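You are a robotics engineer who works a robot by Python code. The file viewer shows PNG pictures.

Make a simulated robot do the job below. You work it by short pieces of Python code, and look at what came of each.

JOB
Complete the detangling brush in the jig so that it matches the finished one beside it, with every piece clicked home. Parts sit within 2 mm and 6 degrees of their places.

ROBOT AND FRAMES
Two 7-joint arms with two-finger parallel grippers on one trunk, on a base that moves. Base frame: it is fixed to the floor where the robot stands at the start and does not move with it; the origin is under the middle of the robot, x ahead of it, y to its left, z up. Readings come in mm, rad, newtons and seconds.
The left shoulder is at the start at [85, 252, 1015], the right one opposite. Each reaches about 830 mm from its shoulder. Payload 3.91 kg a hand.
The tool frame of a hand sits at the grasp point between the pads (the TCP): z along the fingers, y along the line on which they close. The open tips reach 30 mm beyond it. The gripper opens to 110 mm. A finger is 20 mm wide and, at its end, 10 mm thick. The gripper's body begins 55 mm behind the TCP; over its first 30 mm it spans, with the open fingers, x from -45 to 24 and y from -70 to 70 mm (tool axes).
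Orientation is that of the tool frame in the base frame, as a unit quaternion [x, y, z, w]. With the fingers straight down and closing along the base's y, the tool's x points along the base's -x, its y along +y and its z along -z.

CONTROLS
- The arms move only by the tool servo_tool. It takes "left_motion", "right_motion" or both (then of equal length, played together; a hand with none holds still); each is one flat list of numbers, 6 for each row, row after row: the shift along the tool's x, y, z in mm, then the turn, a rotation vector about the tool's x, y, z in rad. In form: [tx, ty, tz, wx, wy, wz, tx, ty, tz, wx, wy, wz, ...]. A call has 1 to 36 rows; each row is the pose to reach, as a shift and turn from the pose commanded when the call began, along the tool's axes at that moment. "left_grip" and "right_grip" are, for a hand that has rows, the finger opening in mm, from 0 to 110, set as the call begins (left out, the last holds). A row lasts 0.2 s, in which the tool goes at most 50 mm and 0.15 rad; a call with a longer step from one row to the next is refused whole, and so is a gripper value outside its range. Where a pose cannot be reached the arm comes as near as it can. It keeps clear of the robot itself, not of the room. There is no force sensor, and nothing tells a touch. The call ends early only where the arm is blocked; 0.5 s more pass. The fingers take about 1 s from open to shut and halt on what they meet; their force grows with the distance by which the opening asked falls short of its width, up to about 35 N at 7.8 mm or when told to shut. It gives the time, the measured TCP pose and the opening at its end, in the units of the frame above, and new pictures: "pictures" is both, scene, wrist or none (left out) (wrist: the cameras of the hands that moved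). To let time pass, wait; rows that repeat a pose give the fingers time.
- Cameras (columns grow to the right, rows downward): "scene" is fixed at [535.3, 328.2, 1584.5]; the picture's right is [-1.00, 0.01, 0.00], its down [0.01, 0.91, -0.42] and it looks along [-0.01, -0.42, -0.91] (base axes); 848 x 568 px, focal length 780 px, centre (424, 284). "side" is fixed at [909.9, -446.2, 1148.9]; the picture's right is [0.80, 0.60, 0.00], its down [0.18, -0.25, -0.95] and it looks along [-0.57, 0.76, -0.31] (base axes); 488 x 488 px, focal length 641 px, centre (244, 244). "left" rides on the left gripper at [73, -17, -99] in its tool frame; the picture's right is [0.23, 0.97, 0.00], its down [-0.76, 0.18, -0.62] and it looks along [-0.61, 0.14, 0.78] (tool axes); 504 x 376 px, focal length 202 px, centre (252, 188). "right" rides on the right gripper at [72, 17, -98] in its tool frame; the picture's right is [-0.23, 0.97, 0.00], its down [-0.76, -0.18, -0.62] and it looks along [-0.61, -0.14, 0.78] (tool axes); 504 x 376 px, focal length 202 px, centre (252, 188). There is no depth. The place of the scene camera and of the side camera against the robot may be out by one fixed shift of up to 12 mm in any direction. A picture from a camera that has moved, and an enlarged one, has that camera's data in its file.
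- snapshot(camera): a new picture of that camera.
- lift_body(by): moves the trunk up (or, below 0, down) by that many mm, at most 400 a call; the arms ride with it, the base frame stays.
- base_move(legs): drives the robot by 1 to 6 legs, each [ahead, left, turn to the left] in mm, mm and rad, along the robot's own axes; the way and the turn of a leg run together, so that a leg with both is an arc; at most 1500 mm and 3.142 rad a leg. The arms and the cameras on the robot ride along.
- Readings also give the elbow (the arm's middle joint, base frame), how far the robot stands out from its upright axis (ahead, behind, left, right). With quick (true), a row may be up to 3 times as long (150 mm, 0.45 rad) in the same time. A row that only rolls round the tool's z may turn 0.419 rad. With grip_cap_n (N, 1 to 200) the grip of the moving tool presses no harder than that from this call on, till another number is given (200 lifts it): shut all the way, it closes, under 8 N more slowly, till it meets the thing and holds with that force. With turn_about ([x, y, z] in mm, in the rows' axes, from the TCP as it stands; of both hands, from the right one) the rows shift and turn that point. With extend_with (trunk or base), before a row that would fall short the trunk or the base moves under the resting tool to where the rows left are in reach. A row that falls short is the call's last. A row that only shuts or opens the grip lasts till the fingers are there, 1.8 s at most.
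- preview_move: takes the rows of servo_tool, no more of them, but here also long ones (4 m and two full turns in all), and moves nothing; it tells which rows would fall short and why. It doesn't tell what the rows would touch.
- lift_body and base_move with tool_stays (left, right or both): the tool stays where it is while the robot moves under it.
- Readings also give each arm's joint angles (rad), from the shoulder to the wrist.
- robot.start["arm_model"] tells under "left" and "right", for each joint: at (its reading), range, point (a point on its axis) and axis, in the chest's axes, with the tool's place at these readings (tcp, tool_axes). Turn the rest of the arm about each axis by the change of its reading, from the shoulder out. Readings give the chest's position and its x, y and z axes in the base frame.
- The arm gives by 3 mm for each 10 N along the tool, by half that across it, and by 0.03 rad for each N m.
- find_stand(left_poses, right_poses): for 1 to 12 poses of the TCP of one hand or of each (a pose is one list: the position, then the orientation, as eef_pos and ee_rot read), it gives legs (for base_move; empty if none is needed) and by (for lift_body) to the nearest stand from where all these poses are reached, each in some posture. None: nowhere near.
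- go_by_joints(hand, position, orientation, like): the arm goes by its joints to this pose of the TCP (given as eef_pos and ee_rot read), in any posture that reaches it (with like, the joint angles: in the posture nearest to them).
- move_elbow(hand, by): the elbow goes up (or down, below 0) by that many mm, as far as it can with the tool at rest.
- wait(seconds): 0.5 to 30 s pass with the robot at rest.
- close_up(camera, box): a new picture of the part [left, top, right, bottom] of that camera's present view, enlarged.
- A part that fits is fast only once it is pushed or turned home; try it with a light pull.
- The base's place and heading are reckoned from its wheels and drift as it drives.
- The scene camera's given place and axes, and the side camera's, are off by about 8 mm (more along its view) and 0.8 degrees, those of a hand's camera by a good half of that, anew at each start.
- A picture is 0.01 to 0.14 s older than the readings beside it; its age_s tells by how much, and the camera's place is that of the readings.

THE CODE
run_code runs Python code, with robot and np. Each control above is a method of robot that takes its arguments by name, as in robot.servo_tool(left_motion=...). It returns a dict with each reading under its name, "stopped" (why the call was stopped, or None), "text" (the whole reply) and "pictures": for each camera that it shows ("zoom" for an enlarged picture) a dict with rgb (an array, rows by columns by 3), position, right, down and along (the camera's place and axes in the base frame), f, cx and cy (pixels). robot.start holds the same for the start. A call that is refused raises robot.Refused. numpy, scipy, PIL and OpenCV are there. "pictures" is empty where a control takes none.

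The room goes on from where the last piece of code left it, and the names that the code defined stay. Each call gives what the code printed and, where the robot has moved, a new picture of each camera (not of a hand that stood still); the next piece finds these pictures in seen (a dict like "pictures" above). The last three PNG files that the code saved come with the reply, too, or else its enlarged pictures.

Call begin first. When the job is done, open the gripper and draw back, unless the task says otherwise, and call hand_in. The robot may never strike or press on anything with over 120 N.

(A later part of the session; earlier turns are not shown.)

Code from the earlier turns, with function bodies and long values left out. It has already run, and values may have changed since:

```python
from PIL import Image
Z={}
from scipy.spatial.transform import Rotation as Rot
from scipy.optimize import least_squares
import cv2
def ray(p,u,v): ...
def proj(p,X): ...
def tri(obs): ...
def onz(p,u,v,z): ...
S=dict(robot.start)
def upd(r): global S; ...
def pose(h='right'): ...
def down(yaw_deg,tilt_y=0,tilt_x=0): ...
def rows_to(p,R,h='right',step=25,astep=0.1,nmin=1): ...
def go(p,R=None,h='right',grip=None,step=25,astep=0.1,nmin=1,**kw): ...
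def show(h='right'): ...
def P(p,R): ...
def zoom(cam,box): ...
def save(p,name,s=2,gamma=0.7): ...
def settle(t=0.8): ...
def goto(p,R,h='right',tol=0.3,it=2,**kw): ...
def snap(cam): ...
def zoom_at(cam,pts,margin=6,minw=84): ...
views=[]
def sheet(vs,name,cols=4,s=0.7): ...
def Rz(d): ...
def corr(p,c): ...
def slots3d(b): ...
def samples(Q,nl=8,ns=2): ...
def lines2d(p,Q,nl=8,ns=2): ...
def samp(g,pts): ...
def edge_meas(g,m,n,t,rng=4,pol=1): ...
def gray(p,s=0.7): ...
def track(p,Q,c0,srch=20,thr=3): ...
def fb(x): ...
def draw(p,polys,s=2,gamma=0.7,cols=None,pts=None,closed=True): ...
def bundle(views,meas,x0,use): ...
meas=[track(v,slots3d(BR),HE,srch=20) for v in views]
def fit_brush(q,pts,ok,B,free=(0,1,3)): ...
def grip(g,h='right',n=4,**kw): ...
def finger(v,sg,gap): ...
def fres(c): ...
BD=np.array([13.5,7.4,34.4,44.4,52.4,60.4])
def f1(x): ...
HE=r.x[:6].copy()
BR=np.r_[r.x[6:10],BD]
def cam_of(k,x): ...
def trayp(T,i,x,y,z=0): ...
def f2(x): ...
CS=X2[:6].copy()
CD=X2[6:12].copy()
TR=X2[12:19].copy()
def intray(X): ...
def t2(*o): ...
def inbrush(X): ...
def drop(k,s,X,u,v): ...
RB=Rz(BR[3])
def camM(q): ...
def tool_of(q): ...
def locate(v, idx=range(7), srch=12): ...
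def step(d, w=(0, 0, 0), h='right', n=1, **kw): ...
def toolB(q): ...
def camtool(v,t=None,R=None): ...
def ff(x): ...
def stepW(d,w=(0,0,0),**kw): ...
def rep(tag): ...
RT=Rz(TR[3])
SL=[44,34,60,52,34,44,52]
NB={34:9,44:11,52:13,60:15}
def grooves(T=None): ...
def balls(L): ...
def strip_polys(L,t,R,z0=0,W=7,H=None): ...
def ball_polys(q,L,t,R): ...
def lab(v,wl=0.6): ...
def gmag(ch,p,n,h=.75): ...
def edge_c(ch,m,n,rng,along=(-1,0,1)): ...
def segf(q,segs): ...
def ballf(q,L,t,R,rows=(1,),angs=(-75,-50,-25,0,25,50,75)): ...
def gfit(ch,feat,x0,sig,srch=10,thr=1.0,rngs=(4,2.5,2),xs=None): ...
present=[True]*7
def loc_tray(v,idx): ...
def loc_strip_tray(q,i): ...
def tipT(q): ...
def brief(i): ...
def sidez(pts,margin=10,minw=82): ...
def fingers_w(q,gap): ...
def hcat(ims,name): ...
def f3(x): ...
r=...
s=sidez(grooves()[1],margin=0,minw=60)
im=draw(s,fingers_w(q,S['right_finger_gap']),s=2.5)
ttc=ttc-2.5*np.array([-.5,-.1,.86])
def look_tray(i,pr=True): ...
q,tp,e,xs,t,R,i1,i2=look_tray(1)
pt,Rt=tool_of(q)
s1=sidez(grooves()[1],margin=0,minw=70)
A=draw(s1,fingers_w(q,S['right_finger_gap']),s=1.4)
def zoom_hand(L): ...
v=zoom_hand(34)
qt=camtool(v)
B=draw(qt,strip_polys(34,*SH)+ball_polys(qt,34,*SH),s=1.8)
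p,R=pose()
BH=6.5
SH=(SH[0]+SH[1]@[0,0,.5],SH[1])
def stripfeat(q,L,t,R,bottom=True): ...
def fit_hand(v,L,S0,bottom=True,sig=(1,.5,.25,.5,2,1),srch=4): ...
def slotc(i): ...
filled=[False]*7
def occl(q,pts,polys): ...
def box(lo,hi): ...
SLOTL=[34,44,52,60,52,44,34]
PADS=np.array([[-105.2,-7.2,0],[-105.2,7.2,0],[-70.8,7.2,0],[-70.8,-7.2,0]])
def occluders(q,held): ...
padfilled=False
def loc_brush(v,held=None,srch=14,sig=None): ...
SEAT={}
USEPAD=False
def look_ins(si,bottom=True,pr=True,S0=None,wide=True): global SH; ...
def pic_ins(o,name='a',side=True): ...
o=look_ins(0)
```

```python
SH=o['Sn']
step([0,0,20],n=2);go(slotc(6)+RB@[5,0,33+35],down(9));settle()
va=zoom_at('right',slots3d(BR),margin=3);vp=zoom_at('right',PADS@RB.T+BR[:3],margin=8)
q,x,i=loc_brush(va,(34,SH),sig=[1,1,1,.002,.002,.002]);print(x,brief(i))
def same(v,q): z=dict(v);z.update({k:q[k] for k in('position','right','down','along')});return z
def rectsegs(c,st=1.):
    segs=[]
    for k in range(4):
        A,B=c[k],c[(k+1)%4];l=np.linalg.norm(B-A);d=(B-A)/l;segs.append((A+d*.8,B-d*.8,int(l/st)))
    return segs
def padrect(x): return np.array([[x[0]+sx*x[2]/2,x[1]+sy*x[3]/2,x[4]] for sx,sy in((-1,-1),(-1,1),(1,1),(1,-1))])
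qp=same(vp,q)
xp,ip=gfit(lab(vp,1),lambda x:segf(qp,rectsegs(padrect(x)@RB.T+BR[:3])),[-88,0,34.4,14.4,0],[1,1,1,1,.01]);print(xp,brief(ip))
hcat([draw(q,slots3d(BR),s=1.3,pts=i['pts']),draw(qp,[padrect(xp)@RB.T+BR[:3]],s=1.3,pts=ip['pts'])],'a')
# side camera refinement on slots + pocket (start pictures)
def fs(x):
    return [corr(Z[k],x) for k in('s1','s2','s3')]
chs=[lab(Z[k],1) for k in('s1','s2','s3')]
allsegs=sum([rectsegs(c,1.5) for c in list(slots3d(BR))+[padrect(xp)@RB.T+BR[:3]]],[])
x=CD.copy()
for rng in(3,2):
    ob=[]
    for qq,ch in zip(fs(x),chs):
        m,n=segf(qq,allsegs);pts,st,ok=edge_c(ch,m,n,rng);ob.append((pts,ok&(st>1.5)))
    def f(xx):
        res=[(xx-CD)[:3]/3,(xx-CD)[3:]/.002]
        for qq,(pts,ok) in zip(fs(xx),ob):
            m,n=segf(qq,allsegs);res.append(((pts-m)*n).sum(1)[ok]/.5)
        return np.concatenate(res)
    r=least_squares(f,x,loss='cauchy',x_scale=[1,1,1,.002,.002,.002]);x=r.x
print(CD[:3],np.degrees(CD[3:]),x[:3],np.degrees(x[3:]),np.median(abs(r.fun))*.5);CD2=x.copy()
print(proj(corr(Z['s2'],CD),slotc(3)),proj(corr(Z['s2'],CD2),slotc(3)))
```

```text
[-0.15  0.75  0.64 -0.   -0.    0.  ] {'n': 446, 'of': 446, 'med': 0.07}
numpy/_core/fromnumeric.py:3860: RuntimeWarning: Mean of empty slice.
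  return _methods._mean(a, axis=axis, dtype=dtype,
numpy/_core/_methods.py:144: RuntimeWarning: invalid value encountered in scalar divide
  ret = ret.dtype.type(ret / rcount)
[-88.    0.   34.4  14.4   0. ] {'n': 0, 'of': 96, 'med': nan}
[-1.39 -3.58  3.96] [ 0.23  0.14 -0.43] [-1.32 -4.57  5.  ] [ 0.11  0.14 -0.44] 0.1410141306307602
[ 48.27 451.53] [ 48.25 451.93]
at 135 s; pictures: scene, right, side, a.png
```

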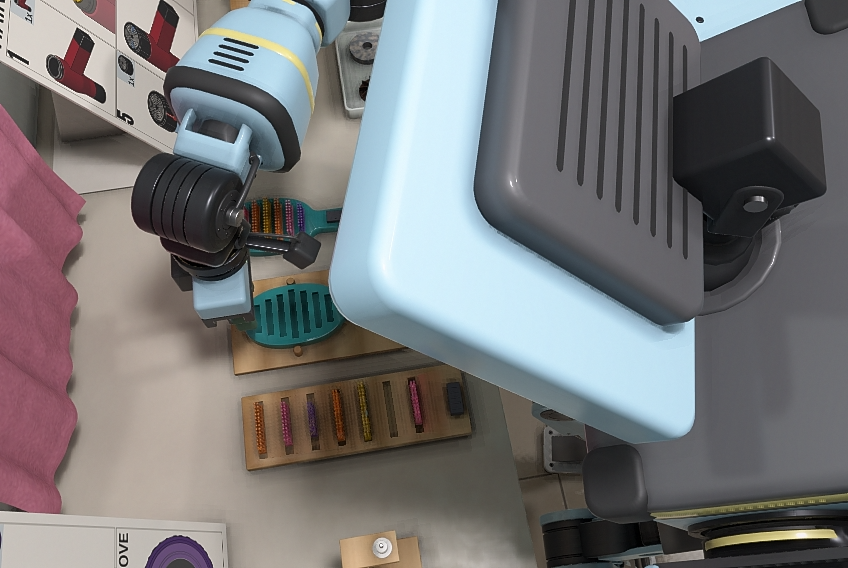

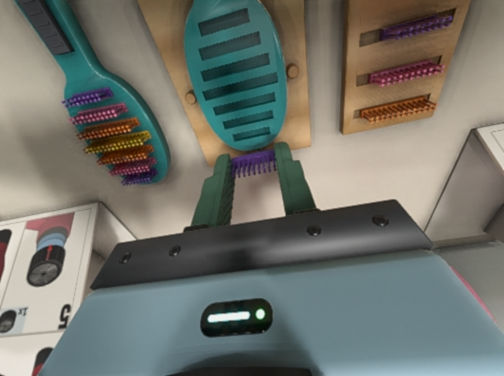

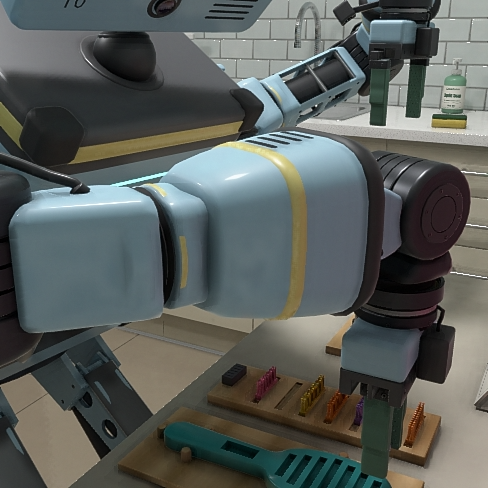

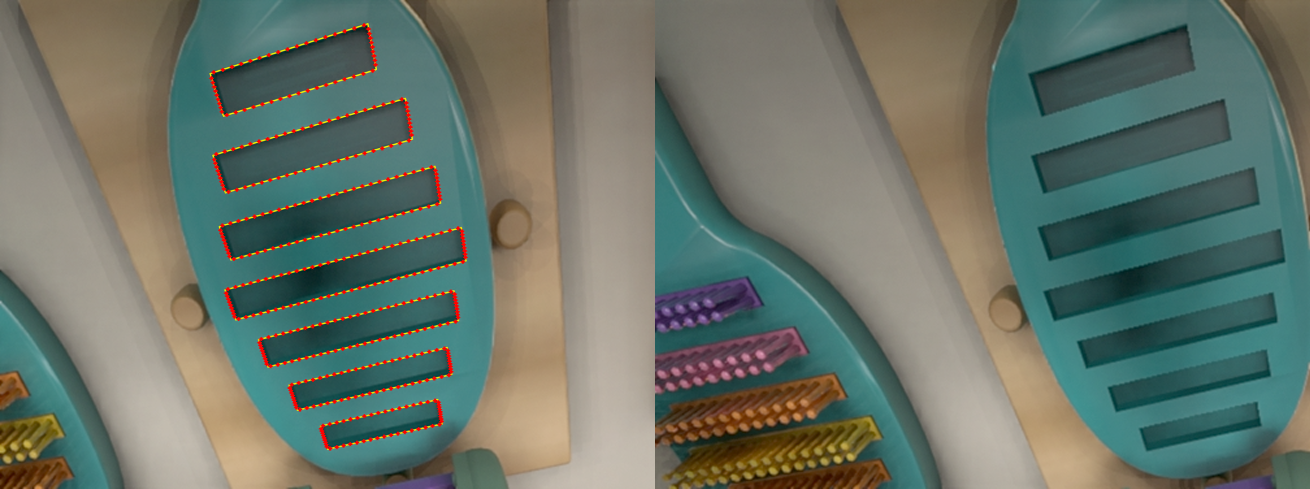

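```python
CDt=CD.copy();CD=CD2.copy()
def look_ins(si,bottom=True,pr=True,S0=None):
    L=SLOTL[si];p,R=pose()
    v=zoom_hand(L);Sn,xh,ih=fit_hand(v,L,SH if S0 is None else S0,bottom)
    pts=[slots3d(BR)[max(0,si-4):si+3].reshape(-1,3)]
    if si<4 and USEPAD: pts.append(PADS@RB.T+BR[:3])
    vb=zoom_at('right',np.vstack(pts),margin=4)
    q,xb,ib=loc_brush(vb,(L,Sn))
    pt,Rt=tool_of(q);t=pt+Rt@Sn[0];Rs=Rt@Sn[1]
    rel=RB.T@(t-slotc(si));ang=np.degrees(Rot.from_matrix(RB.T@Rs).as_rotvec())
    if pr: print('strip rel',rel,'ang',ang,'| inhand',xh,ih['med'],'| cam',xb[:3],ib['n'],ib['med'])
    return dict(rel=rel,ang=ang,q=q,qz=same(v,q),t=t,R=Rs,Sn=Sn,ih=ih,ib=ib,L=L,si=si)
o=look_ins(6)
step([-o['rel'][0],-o['rel'][1],8-o['rel'][2]],-o['ang']*[1,0,1],n=3);settle(.6);o=look_ins(6)
step([-o['rel'][0],-o['rel'][1],2-o['rel'][2]],n=2);settle(.6);o=look_ins(6)
pic_ins(o)
```

```text
strip rel [ 4.9   0.76 33.51] ang [ 0.1  -1.04 -0.06] | inhand [ 0.03 -0.    0.01 -0.03 -0.14 -0.11] 0.21 | cam [-0.21  0.82  0.49] 376 0.15
strip rel [ 0.75 -0.23  8.42] ang [-0.06 -1.03 -0.06] | inhand [ 0.07 -0.06 -0.05 -0.14 -0.09 -0.11] 0.28 | cam [-0.01  0.37  0.68] 339 0.15
strip rel [0.02 0.08 2.58] ang [-0.09 -0.92 -0.16] | inhand [ 0.06 -0.07 -0.06 -0.18  0.02 -0.22] 0.2 | cam [-0.16  0.63 -0.43] 332 0.15
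at 138 s; pictures: scene, right, side, a.png
```

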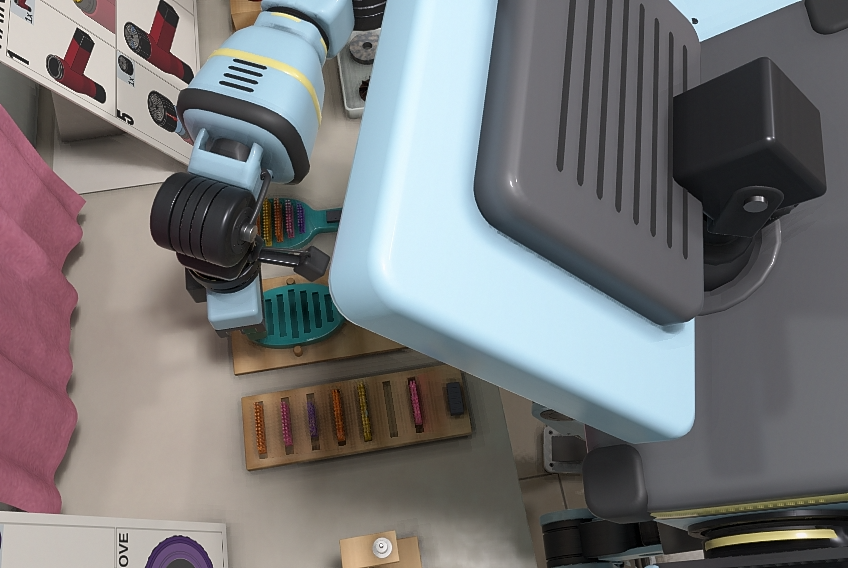

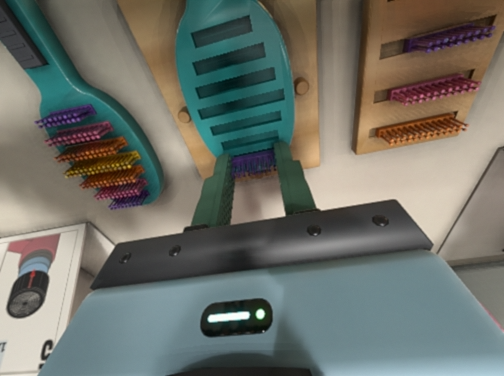

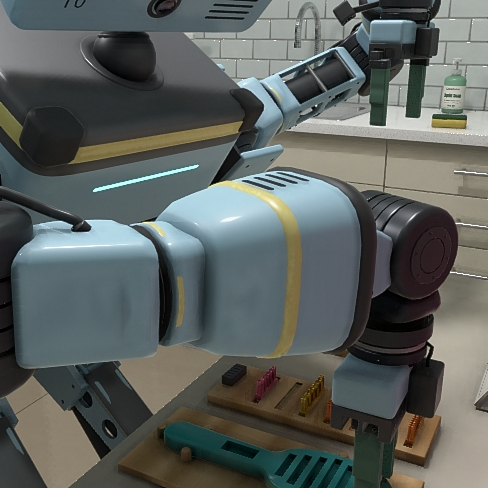

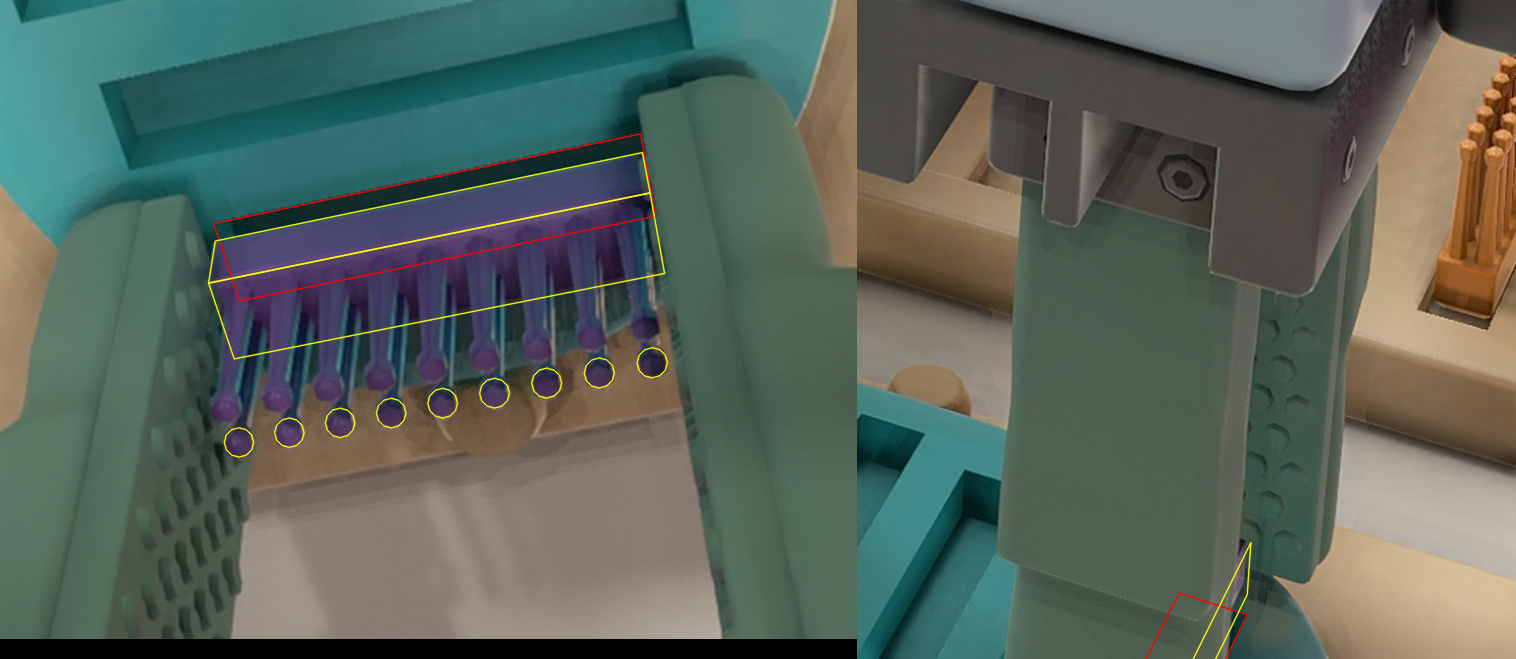

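```python
v=zoom_hand(34)
for sz in(.25,3): print(fit_hand(v,34,SH,sig=(3,.5,sz,.5,2,1))[1])
s=corr(zoom('side',[350,448,390,488]),CD);print(s['f'])
L=34
polys=[slots3d(BR)[6],slots3d(BR)[5],np.array([[3.5,-L/2,0],[3.5,L/2,0],[3.5,L/2,BH],[3.5,-L/2,BH]])@o['R'].T+o['t']]+fingers_w(o['q'],33)
hcat([draw(s,[],s=1.5,gamma=.55),draw(s,polys,s=1.5,gamma=.55,cols=[(255,0,0)]*2+[(255,255,0)]+[(0,255,255)]*2)],'a')
```

```text
[ 0.04 -0.05 -0.05 -0.1   0.03 -0.16]
[ 0.06 -0.06 -0.08 -0.13  0.04 -0.18]
7823.5
at 138 s; pictures: a.png
```

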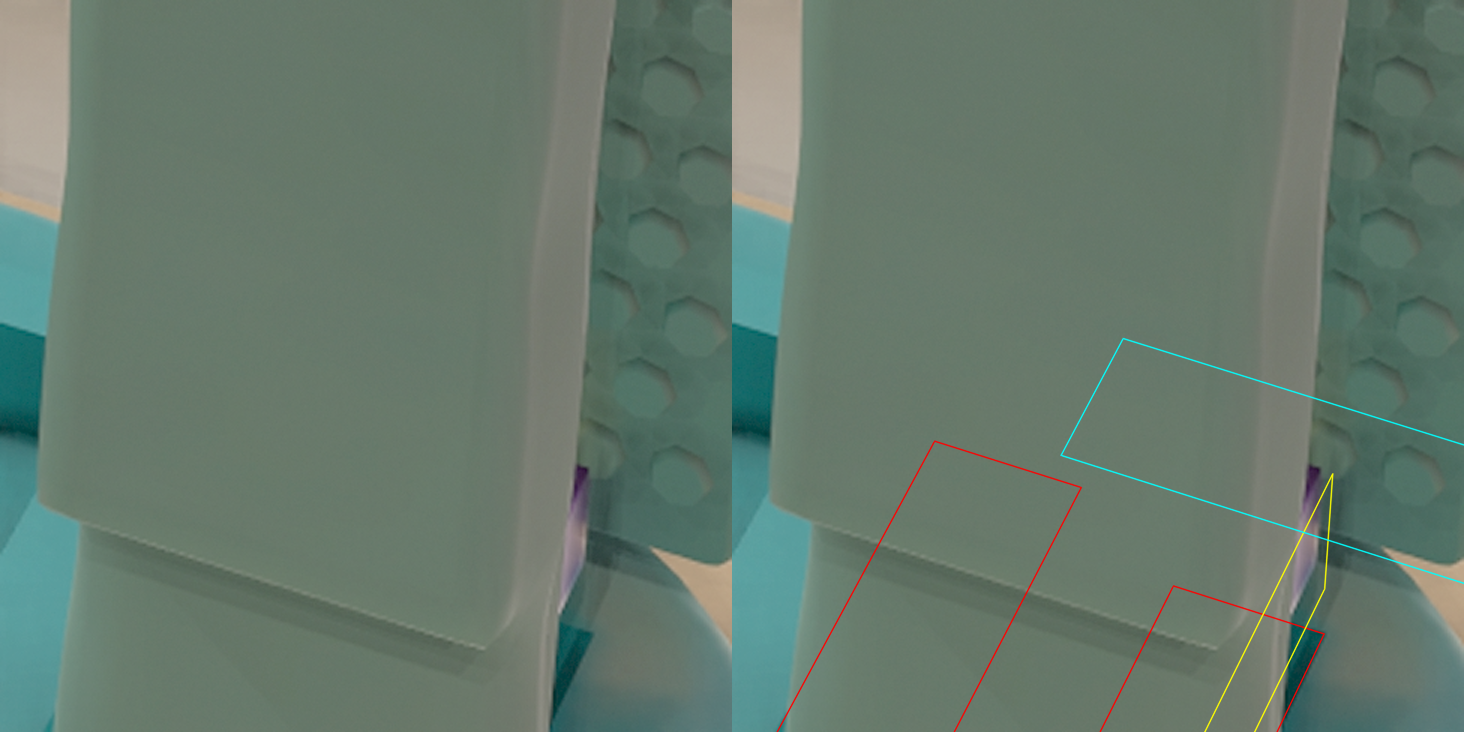

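```python
SH0=SH;SH=o['Sn']
for k in range(5):
    step([0,0,-1]);settle(.6);o=look_ins(6,bottom=(o['rel'][2]>1.3))
pic_ins(o,side=False)
```

```text
strip rel [-0.45  0.34  1.04] ang [-0.21 -1.   -0.24] | inhand [ 0.11 -0.07 -0.13 -0.12 -0.01 -0.08] 0.19 | cam [-0.03  1.64  0.17] 310 0.16
strip rel [-0.56  0.43  0.08] ang [-0.3  -0.87 -0.28] | inhand [ 0.04 -0.06 -0.06 -0.18  0.03 -0.13] 0.27 | cam [-0.4   0.4  -0.16] 311 0.17
strip rel [-0.33  0.45 -0.72] ang [-0.16 -0.92 -0.2 ] | inhand [ 0.03 -0.02 -0.04 -0.04  0.06 -0.04] 0.27 | cam [0.95 0.58 0.32] 302 0.16
strip rel [ 0.23  0.13 -1.85] ang [-0.28 -1.01 -0.38] | inhand [ 0.06 -0.09 -0.06 -0.22 -0.01 -0.17] 0.3 | cam [ 0.12 -0.44  0.62] 312 0.16
strip rel [ 0.2   0.12 -2.74] ang [-0.32 -0.91 -0.44] | inhand [ 0.02 -0.06  0.01 -0.18  0.01 -0.17] 0.28 | cam [ 0.77  0.48 -0.48] 306 0.18
at 143 s; pictures: scene, right, side, a.png
```

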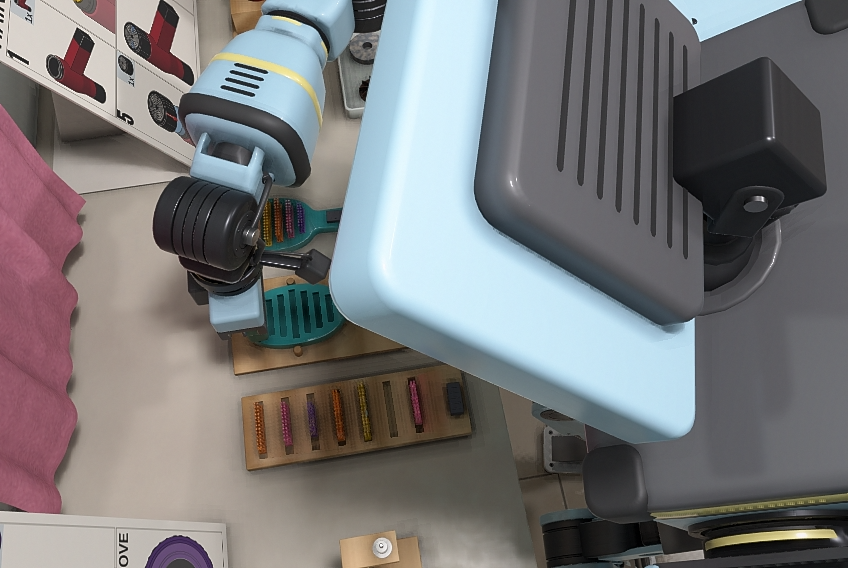

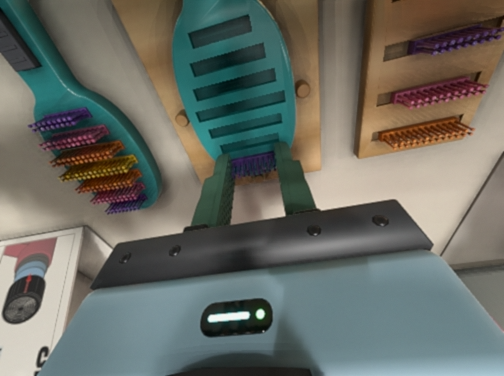

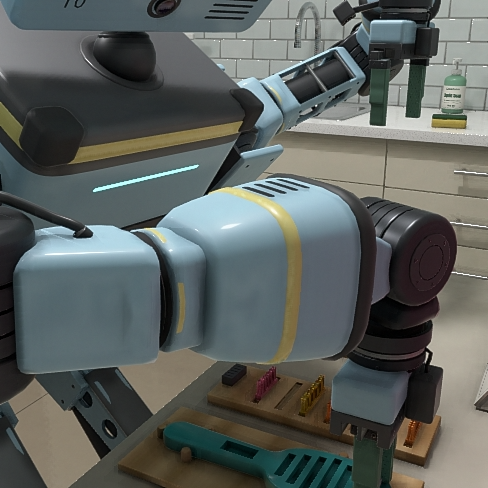

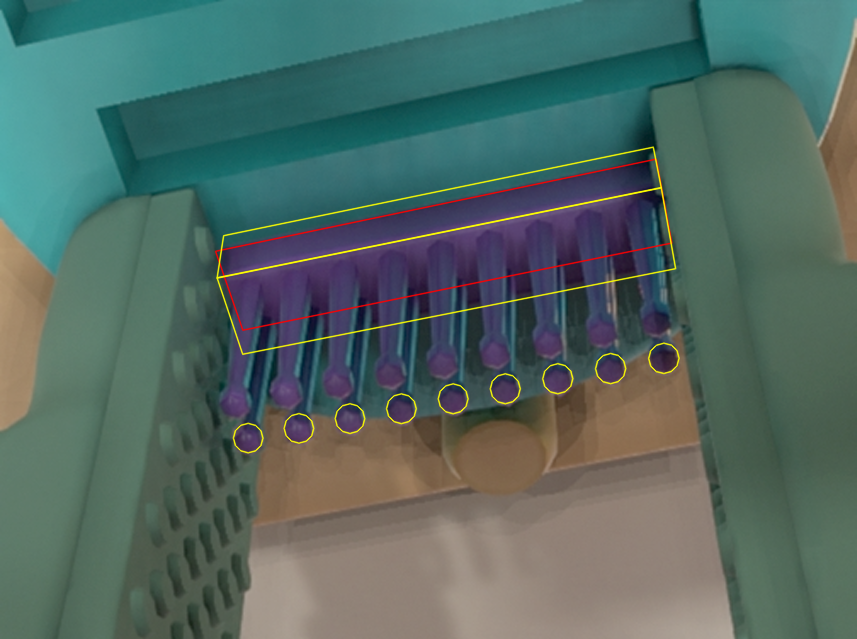

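```python
step([0,0,-1]);settle(.6);o=look_ins(6,bottom=False)
grip(44,n=3);step([0,0,28],n=4);settle(.6)
filled[6]=True
def seat_meas(q,v,si,z0):
    qz=same(v,q);L=SLOTL[si];t0=slotc(si)+[0,0,z0]
    def ps(x): return t0+RB@x[:3],RB@Rot.from_rotvec(np.radians(x[3:6])).as_matrix()
    x,info=gfit(lab(v),lambda x:stripfeat(qz,L,*ps(x),False),np.zeros(6),[.12,.12,3,3,2,.3],srch=8,rngs=(3,2,2))
    x2=x.copy();x2[2]+=z0;return x2,ps(x),info,qz
def look_seat(si,z0):
    pts=[slots3d(BR)[max(0,si-4):si+3].reshape(-1,3)]
    if si<4 and USEPAD: pts.append(PADS@RB.T+BR[:3])
    vb=zoom_at('right',np.vstack(pts),margin=4);q,xb,ib=loc_brush(vb)
    v=zoom_at('right',np.vstack([slots3d(BR)[si],slots3d(BR)[si]+[0,0,18]]),margin=5)
    x,(t,R),info,qz=seat_meas(q,v,si,z0);L=SLOTL[si]
    print('seat',x,info['med'],'tip',*toolB(q),ib['n'],ib['med'])
    return x,draw(qz,[slots3d(BR)[si]]+strip_polys(L,t,R)[1:]+ball_polys(qz,L,t,R)[NB[L]:],s=1.6,cols=[(255,0,0)]+[(255,255,0)]*40),q
x,A,q=look_seat(6,-3.5)
s=sidez([slotc(6)+RB@[0,5,8]],margin=0,minw=60)
hcat([A,draw(s,[],s=1.23)],'a')
```

```text
strip rel [ 0.24  0.14 -2.75] ang [-0.27 -1.03 -0.35] | inhand [ 0.06 -0.03 -0.01 -0.1  -0.09 -0.09] 0.26 | cam [ 0.74  0.45 -0.5 ] 306 0.18
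seat [-0.54 -0.17 -6.42 -0.42  2.69 -0.06] 0.16 tip [40.95  0.17 27.44] [ 0.01 -0.05 -0.31] 320 0.16
at 147 s; pictures: scene, right, side, a.png
```

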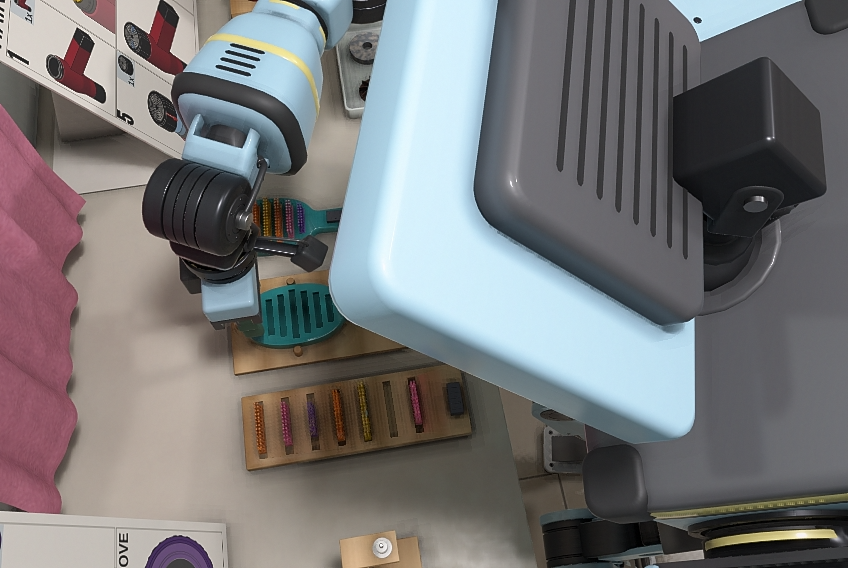

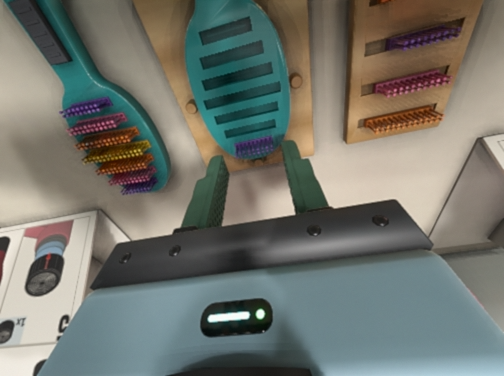

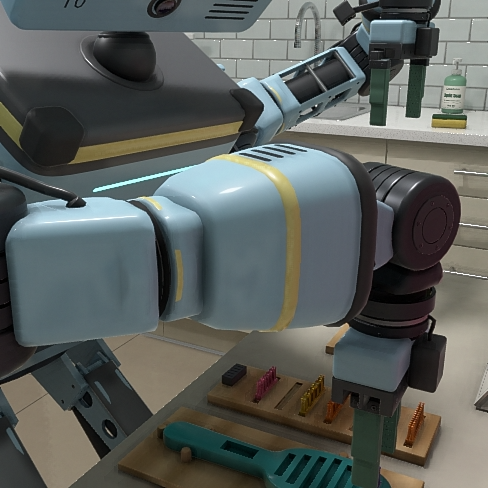

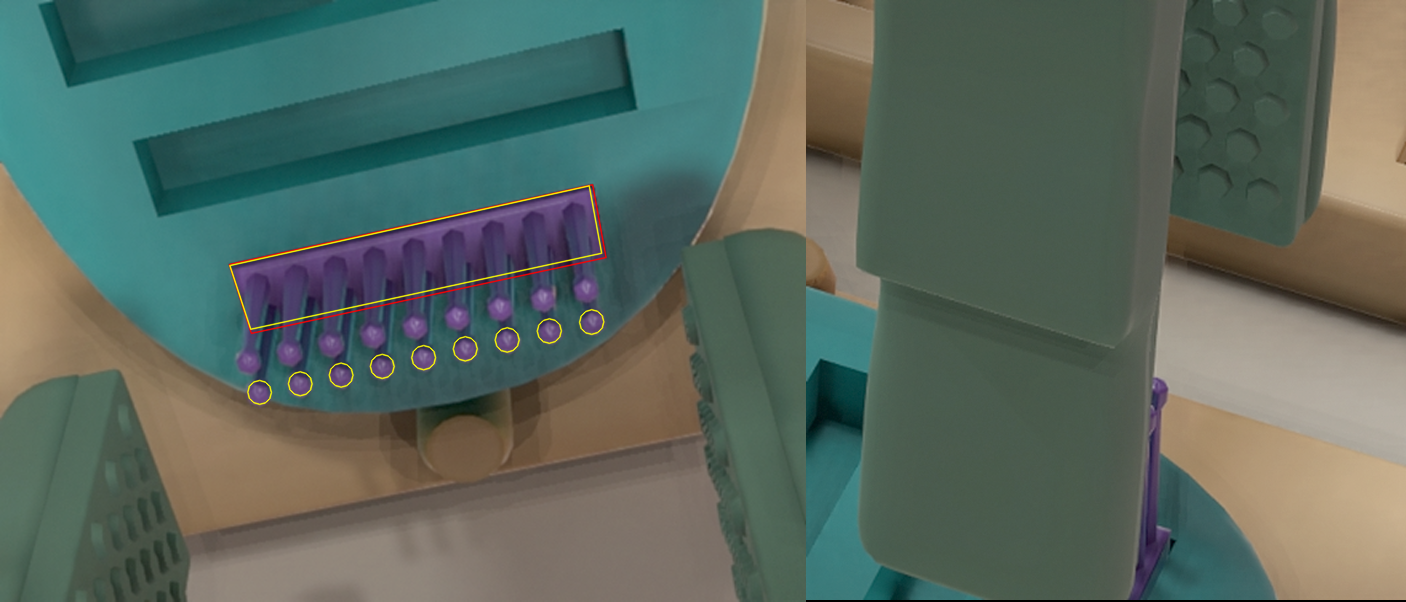

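```python
step([0,0,22],n=2,right_grip=0,grip_cap_n=30);settle(1.2);print(S['right_finger_gap'])
def side_h(si,z0,pic=True):
    L=SLOTL[si];s=sidez([slotc(si)+RB@[0,0,10]],margin=0,minw=82)
    # brush shift from empty slots, if any
    def ps(x): return slotc(si)+RB@(x[:3]+[0,0,z0]),RB@Rot.from_rotvec(np.radians(x[3:6])).as_matrix()
    return s
def vslot(si,z):
    L=SLOTL[si];t=slotc(si)+[0,0,z];return [np.array([[-3.5,-L/2,BH],[3.5,-L/2,BH],[3.5,L/2,BH],[-3.5,L/2,BH]])@RB.T+t],t
def sideshot(si,z=-5):
    s=corr(zoom_at('side',[slotc(si)+RB@[0,5,9]],margin=0,minw=62),CD);ps,t=vslot(si,z)
    return s,draw(s,[slots3d(BR)[si-1]]+ps+ball_polys(s,SLOTL[si],t,RB)[NB[SLOTL[si]]:],s=1.5,cols=[(255,0,0)]+[(255,255,0)]*40)
sb,A=sideshot(6)
hcat([A,draw(sb,[],s=1.5)],'a')
```

```text
0.0
at 149 s; pictures: scene, right, side, a.png
```

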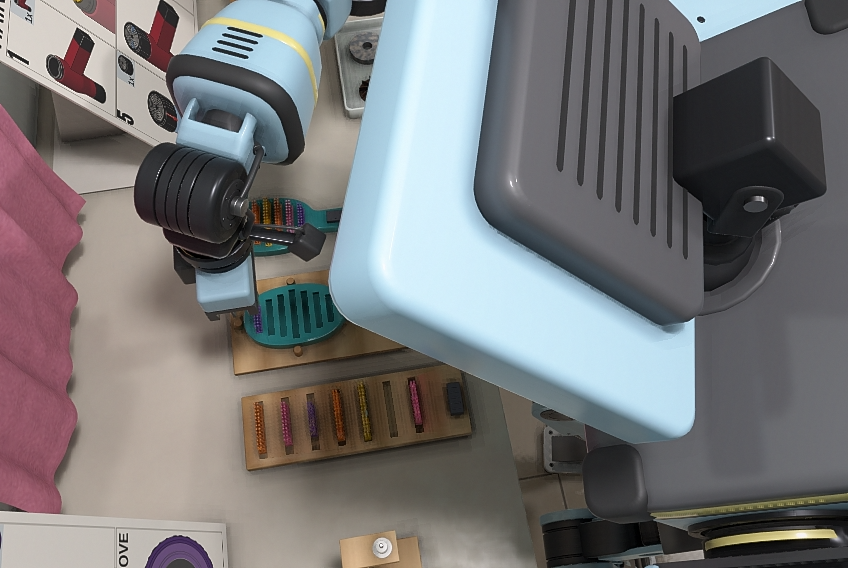

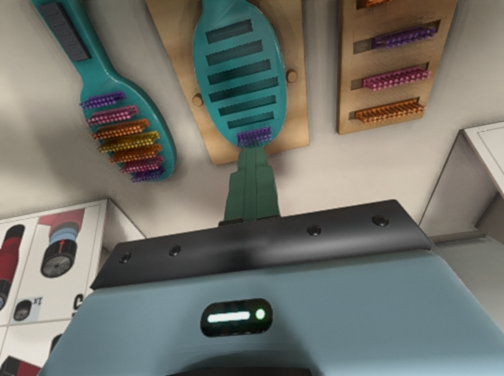

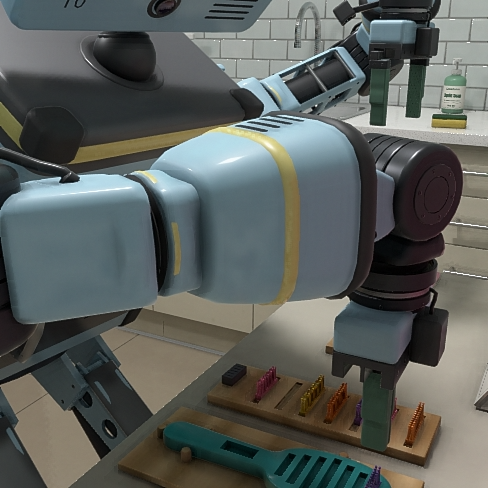

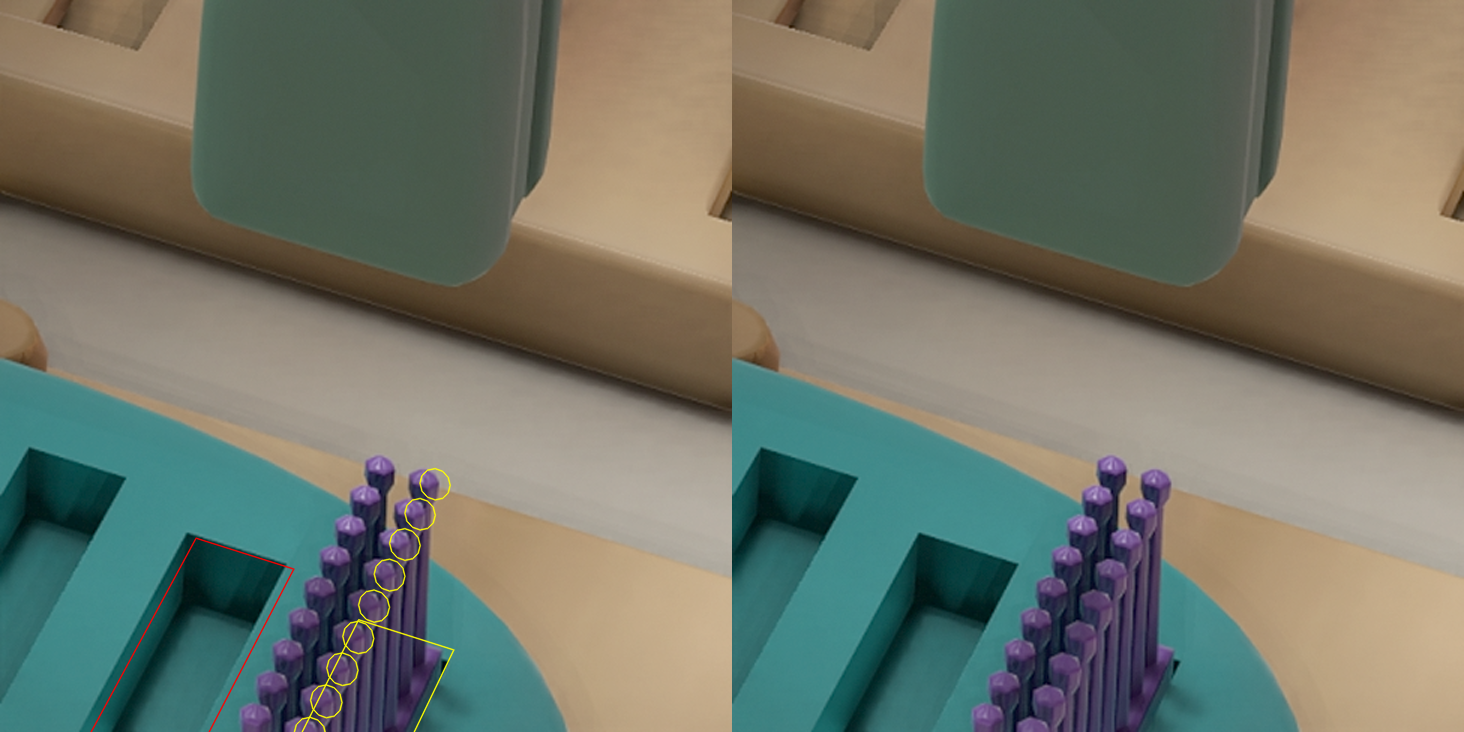

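```python
def tipB(si):
    pts=[slots3d(BR)[max(0,si-4):si+3].reshape(-1,3)]
    if si<4 and USEPAD: pts.append(PADS@RB.T+BR[:3])
    vb=zoom_at('right',np.vstack(pts),margin=4);q,xb,ib=loc_brush(vb)
    t,e=toolB(q);t=t-[(si-3)*13.5,0,0];return t,e,ib,q
t,e,ib,q=tipB(6);print(t,e)
step([-t[0],-t[1],19-t[2]],n=4);settle(.6);t,e,ib,q=tipB(6);print(t,e);zc=t[2]
for k in range(6):
    step([0,0,-2 if k<5 else -1],n=2);zc-=2 if k<5 else 1;settle(.5);t,e,ib,q=tipB(6);print('cmd',round(zc,1),t,e,ib['med'],'read z',round(pose()[0][2]-30-BR[2],1))
step([0,0,12],n=3);step([0,0,30],n=3);settle(.6)
sa,A=sideshot(6)
hcat([draw(sb,[],s=1.4)[330:],draw(sa,[],s=1.4)[330:]],'a');print(sb['cx'],sb['cy'],sa['cx'],sa['cy'])
```

```text
[-0.18 -0.02 49.34] [ 0.04 -0.08 -0.28]
[ 0.84  0.91 18.95] [ 0.1  -0.06 -0.29]
cmd 17.0 [ 0.84  0.88 17.17] [-0.07 -0.09 -0.3 ] 0.14 read z 18.6
cmd 15.0 [ 0.94  0.86 17.17] [-0.07 -0.16 -0.32] 0.15 read z 18.6
cmd 13.0 [ 1.    0.78 17.19] [ 0.2  -0.14 -0.25] 0.16 read z 18.6
cmd 11.0 [ 0.97  0.81 17.09] [ 0.13 -0.3  -0.28] 0.15 read z 18.5
cmd 9.0 [ 0.98  0.82 17.08] [ 0.16 -0.37 -0.28] 0.14 read z 18.4
cmd 8.0 [ 0.98  0.87 17.07] [ 0.04 -0.37 -0.31] 0.16 read z 18.4
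-821.5 -1496.5 -821.5 -1496.5
at 160 s; pictures: scene, side, a.png
```

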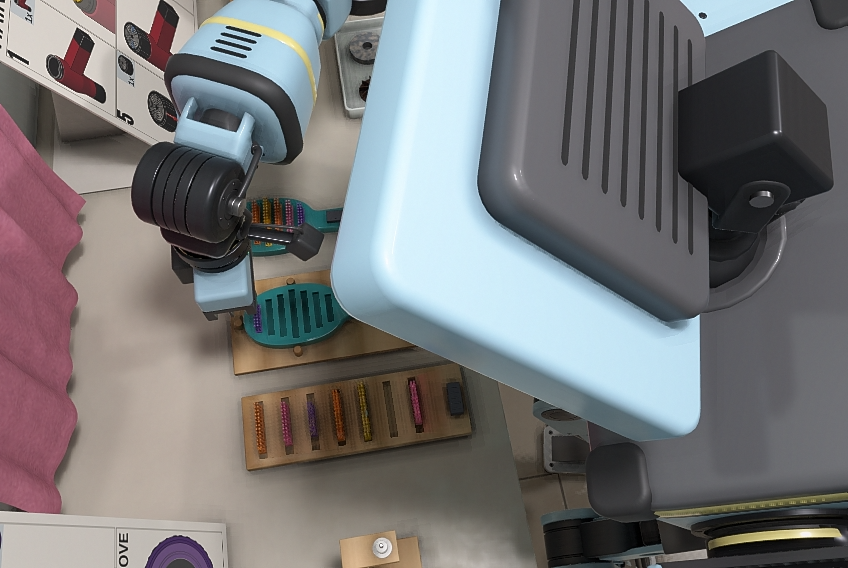

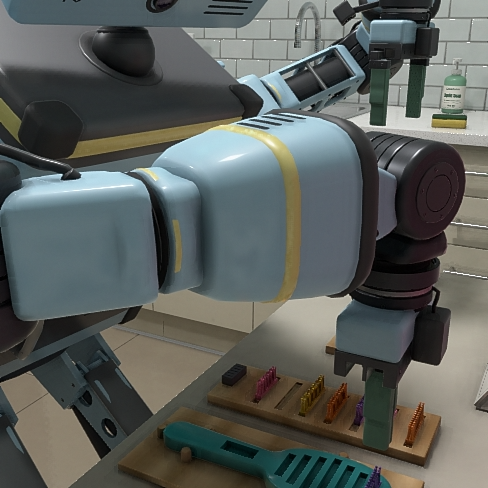

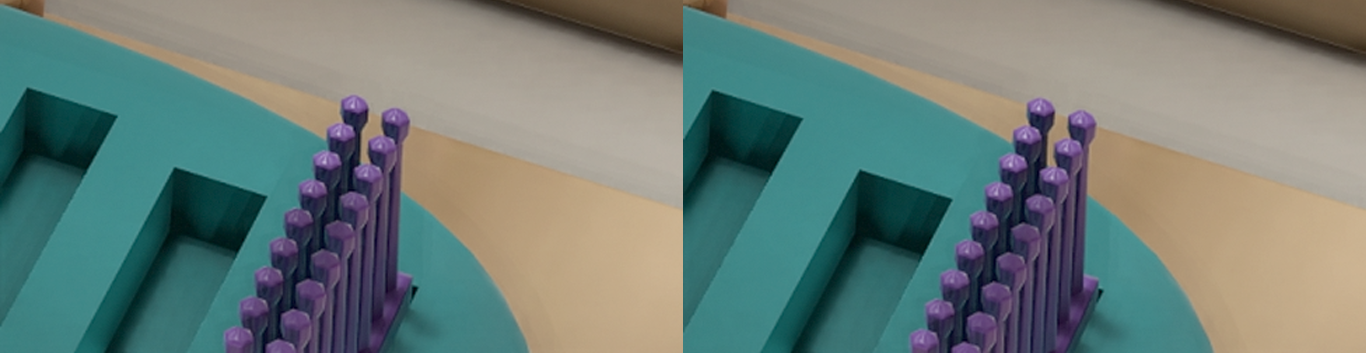

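```python
a=zoom('scene',[215,190,321,261]);b=zoom('scene',[235,278,341,349])
hcat([draw(a,[],s=.9),draw(b,[],s=.9)],'a')
grip(46,n=4);t,e,ib,q=tipB(6);step([-t[0],-t[1],20-t[2]],n=3);settle(.5);t,e,ib,q=tipB(6);step([-t[0],-t[1],5-t[2]],n=3);settle(.5)
grip(0,n=10,grip_cap_n=4);settle(.8);print('gap',S['right_finger_gap']);t,e,ib,q=tipB(6);print(t,e,pose()[0])
s0=zoom('side',[290,408,370,488]);h0=zoom_hand(34)
step([0,0,3],n=3);settle(.6);t,e,ib,q=tipB(6);print(t,e,ib['med'],pose()[0])
s1=zoom('side',[290,408,370,488]);h1=zoom_hand(34)
step([0,0,-3],n=3);settle(.6);t,e,ib,q=tipB(6);print(t,e,pose()[0])
Image.fromarray(np.vstack([np.hstack([draw(s0,[],s=1)[150:],draw(s1,[],s=1)[150:]]),np.hstack([draw(h0,[],s=1)[:,:488],draw(h1,[],s=1)[:,:488]])])).save('b.png')
```

```text
gap 31.7
[0.8  0.04 4.99] [ 0.01 -0.1  -0.2 ] [724.1  -8.3 817.5]
[0.76 0.04 5.24] [-0.07 -0.07 -0.17] 0.2 [723.5  -9.1 819.9]
[0.77 0.04 4.99] [-0.05 -0.09 -0.2 ] [723.1  -8.5 816.3]
at 171 s; pictures: scene, right, side, a.png, b.png
```

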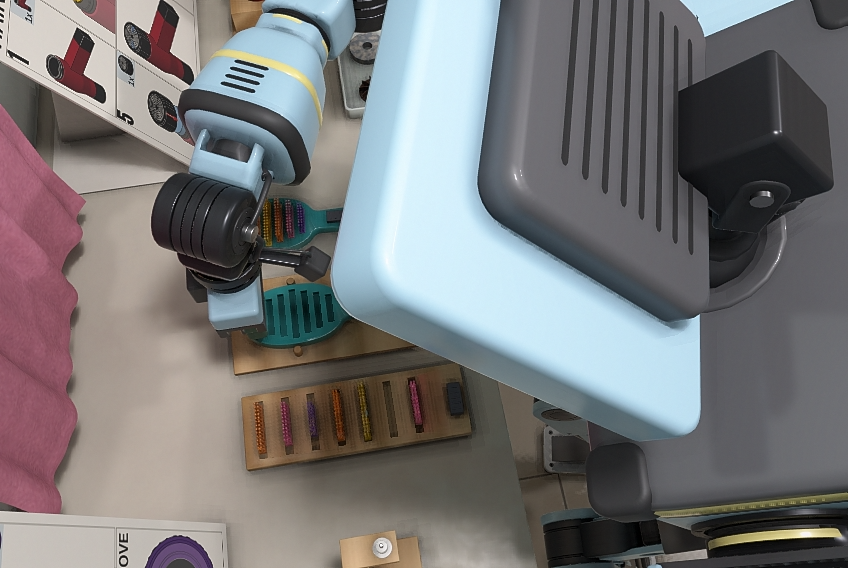

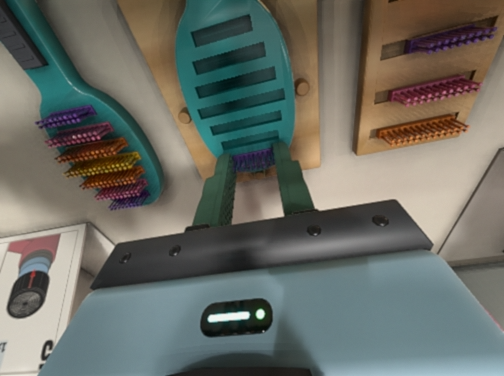

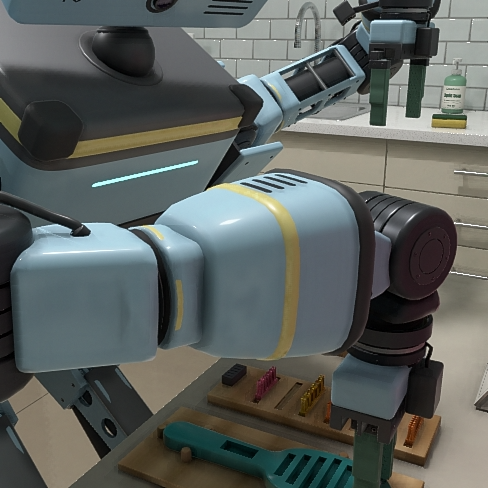

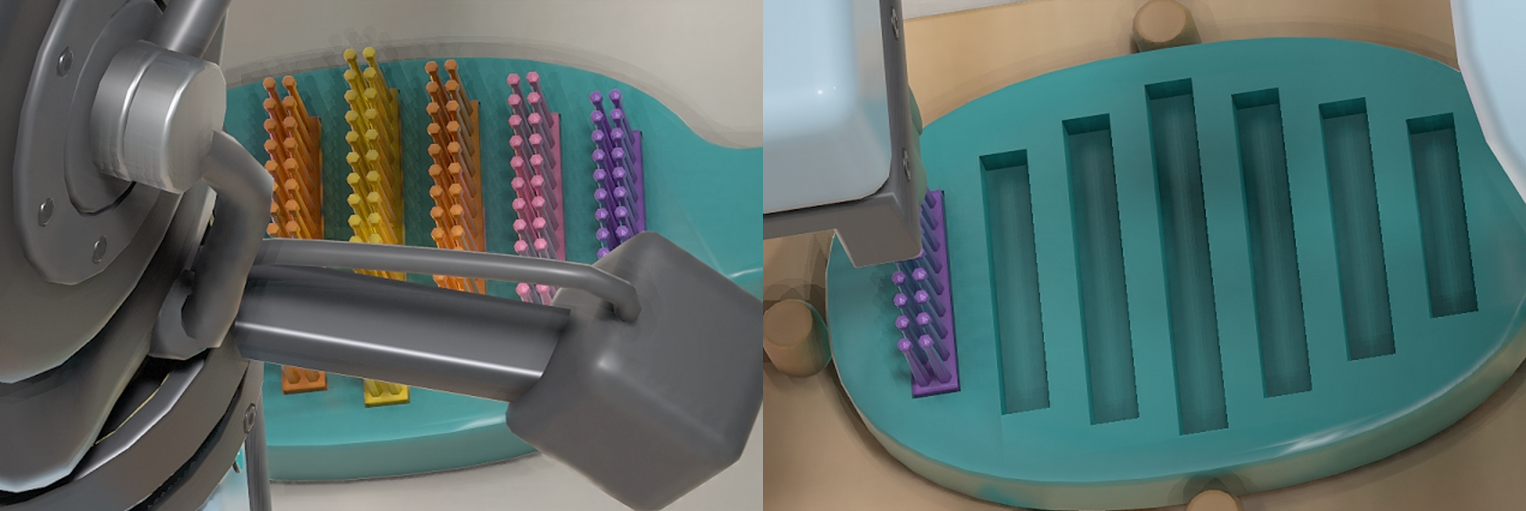

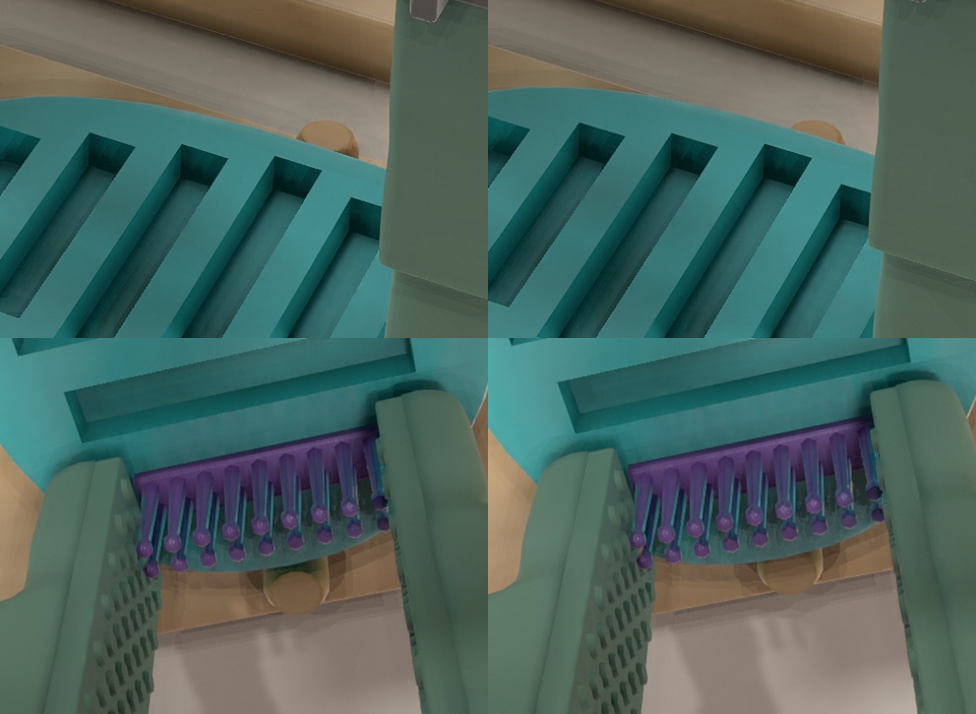

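```python
grip(44,n=4,grip_cap_n=20);step([0,0,36],n=4)
print('peg',inbrush(tri([(corr(Z['z1'],CS),262,402),(corr(Z['s2'],CD),215/2,722/2)])[0]))
go(slotc(1)+[0,0,30+45],down(9),grip=80);settle()
va=zoom_at('right',slots3d(BR),margin=3);vp=zoom_at('right',PADS@RB.T+BR[:3],margin=8)
q,x,i=loc_brush(va,None,sig=[1,1,1,.002,.002,.002]);print(x,brief(i));qp=same(vp,q)
xp,ip=gfit(lab(vp,1),lambda x:segf(qp,rectsegs(padrect(x)@RB.T+BR[:3])),[-88,0,34.4,14.4,0],[1,1,1,1,.01]);print(xp,brief(ip))
PADS=padrect(xp);USEPAD=True
vs=zoom_at('right',slots3d(BR)[6],margin=8);qs=same(vs,q)
xb,ib=gfit(lab(vs),lambda x:ballf(qs,34,slotc(6)+RB@x,RB),[0,0,-5.5],[.02,.3,2],srch=6);print('seated',xb,brief(ib))
A=draw(qp,[PADS@RB.T+BR[:3]],s=1.,pts=ip['pts'])
def hover(gi):
    L=SL[gi];p,R=pose()
    if p[2]<TR[2]+30+45: go([p[0],p[1],TR[2]+30+55],down(9))
    go(trayp(TR,gi,0,0,30+50),down(9),grip=L+14,grip_cap_n=20)
    go(trayp(TR,gi,0,0,30+25),down(9));settle()
    return look_tray(gi)
def tstep(d,w=(0,0,0),**kw): return step(RB.T@RT@np.array(d,float),w,**kw)
def lower(gi,o):
    q,tp,e,xs=o[:4]
    assert np.abs(tp[:2]).max()<5 and 19<tp[2]<31
    tstep([xs[0]-tp[0],xs[1]-tp[1],8-tp[2]],-e,n=3);settle(.6);o=look_tray(gi);q,tp,e,xs=o[:4]
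    assert np.abs(tp[:2]).max()<3 and 5<tp[2]<11
    tstep([xs[0]-tp[0],xs[1]-tp[1],1.0-tp[2]],n=2);settle(.6);o=look_tray(gi);q,tp,e,xs=o[:4]
    for k in range(2):
        if tp[2]>1.6: tstep([0,0,-1]);settle(.6);o=look_tray(gi);q,tp,e,xs=o[:4]
    return o
def pic_tray(gi,o):
    q,tp,e,xs,t,R,i1,i2=o;L=SL[gi]
    s=corr(zoom_at('side',grooves()[gi],margin=0,minw=75),CDt)
    return [draw(q,list(grooves()[max(0,gi-1):gi+1])+ball_polys(q,L,t,R)[NB[L]:],s=1.2),draw(s,fingers_w(q,S['right_finger_gap']),s=.93)]
ot=hover(4);ot=lower(4,ot)
hcat([A]+pic_tray(4,ot),'a')
```

```text
peg [-0.02 43.41 -2.76]
[ 0.27  1.1  -0.27  0.    0.   -0.  ] {'n': 394, 'of': 394, 'med': 0.09}
[-88.08  -0.    34.57  14.5    0.  ] {'n': 75, 'of': 96, 'med': 0.05}
seated [ 0.    0.06 -5.52] {'n': 63, 'of': 63, 'med': 0.13}
tip [ 1.24  1.73 23.97] [ 0.36 -0.15 -0.04] strip [ 0.    0.1  -0.05  0.17] cam [-0.7  -0.19  1.58] {'n': 57, 'of': 60, 'med': 0.16} {'n': 52, 'of': 63, 'med': 0.2}
tip [-0.63  0.02  7.45] [-0.04 -0.02 -0.1 ] strip [-0.    0.02 -0.06  0.06] cam [-0.22 -0.56  0.61] {'n': 45, 'of': 60, 'med': 0.26} {'n': 51, 'of': 63, 'med': 0.25}
tip [ 0.18 -0.1   1.55] [-0.1  -0.03  0.04] strip [-0.02  0.21 -0.05  0.25] cam [0.13 0.8  0.47] {'n': 38, 'of': 60, 'med': 0.29} {'n': 53, 'of': 63, 'med': 0.26}
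at 182 s; pictures: scene, right, side, a.png
```

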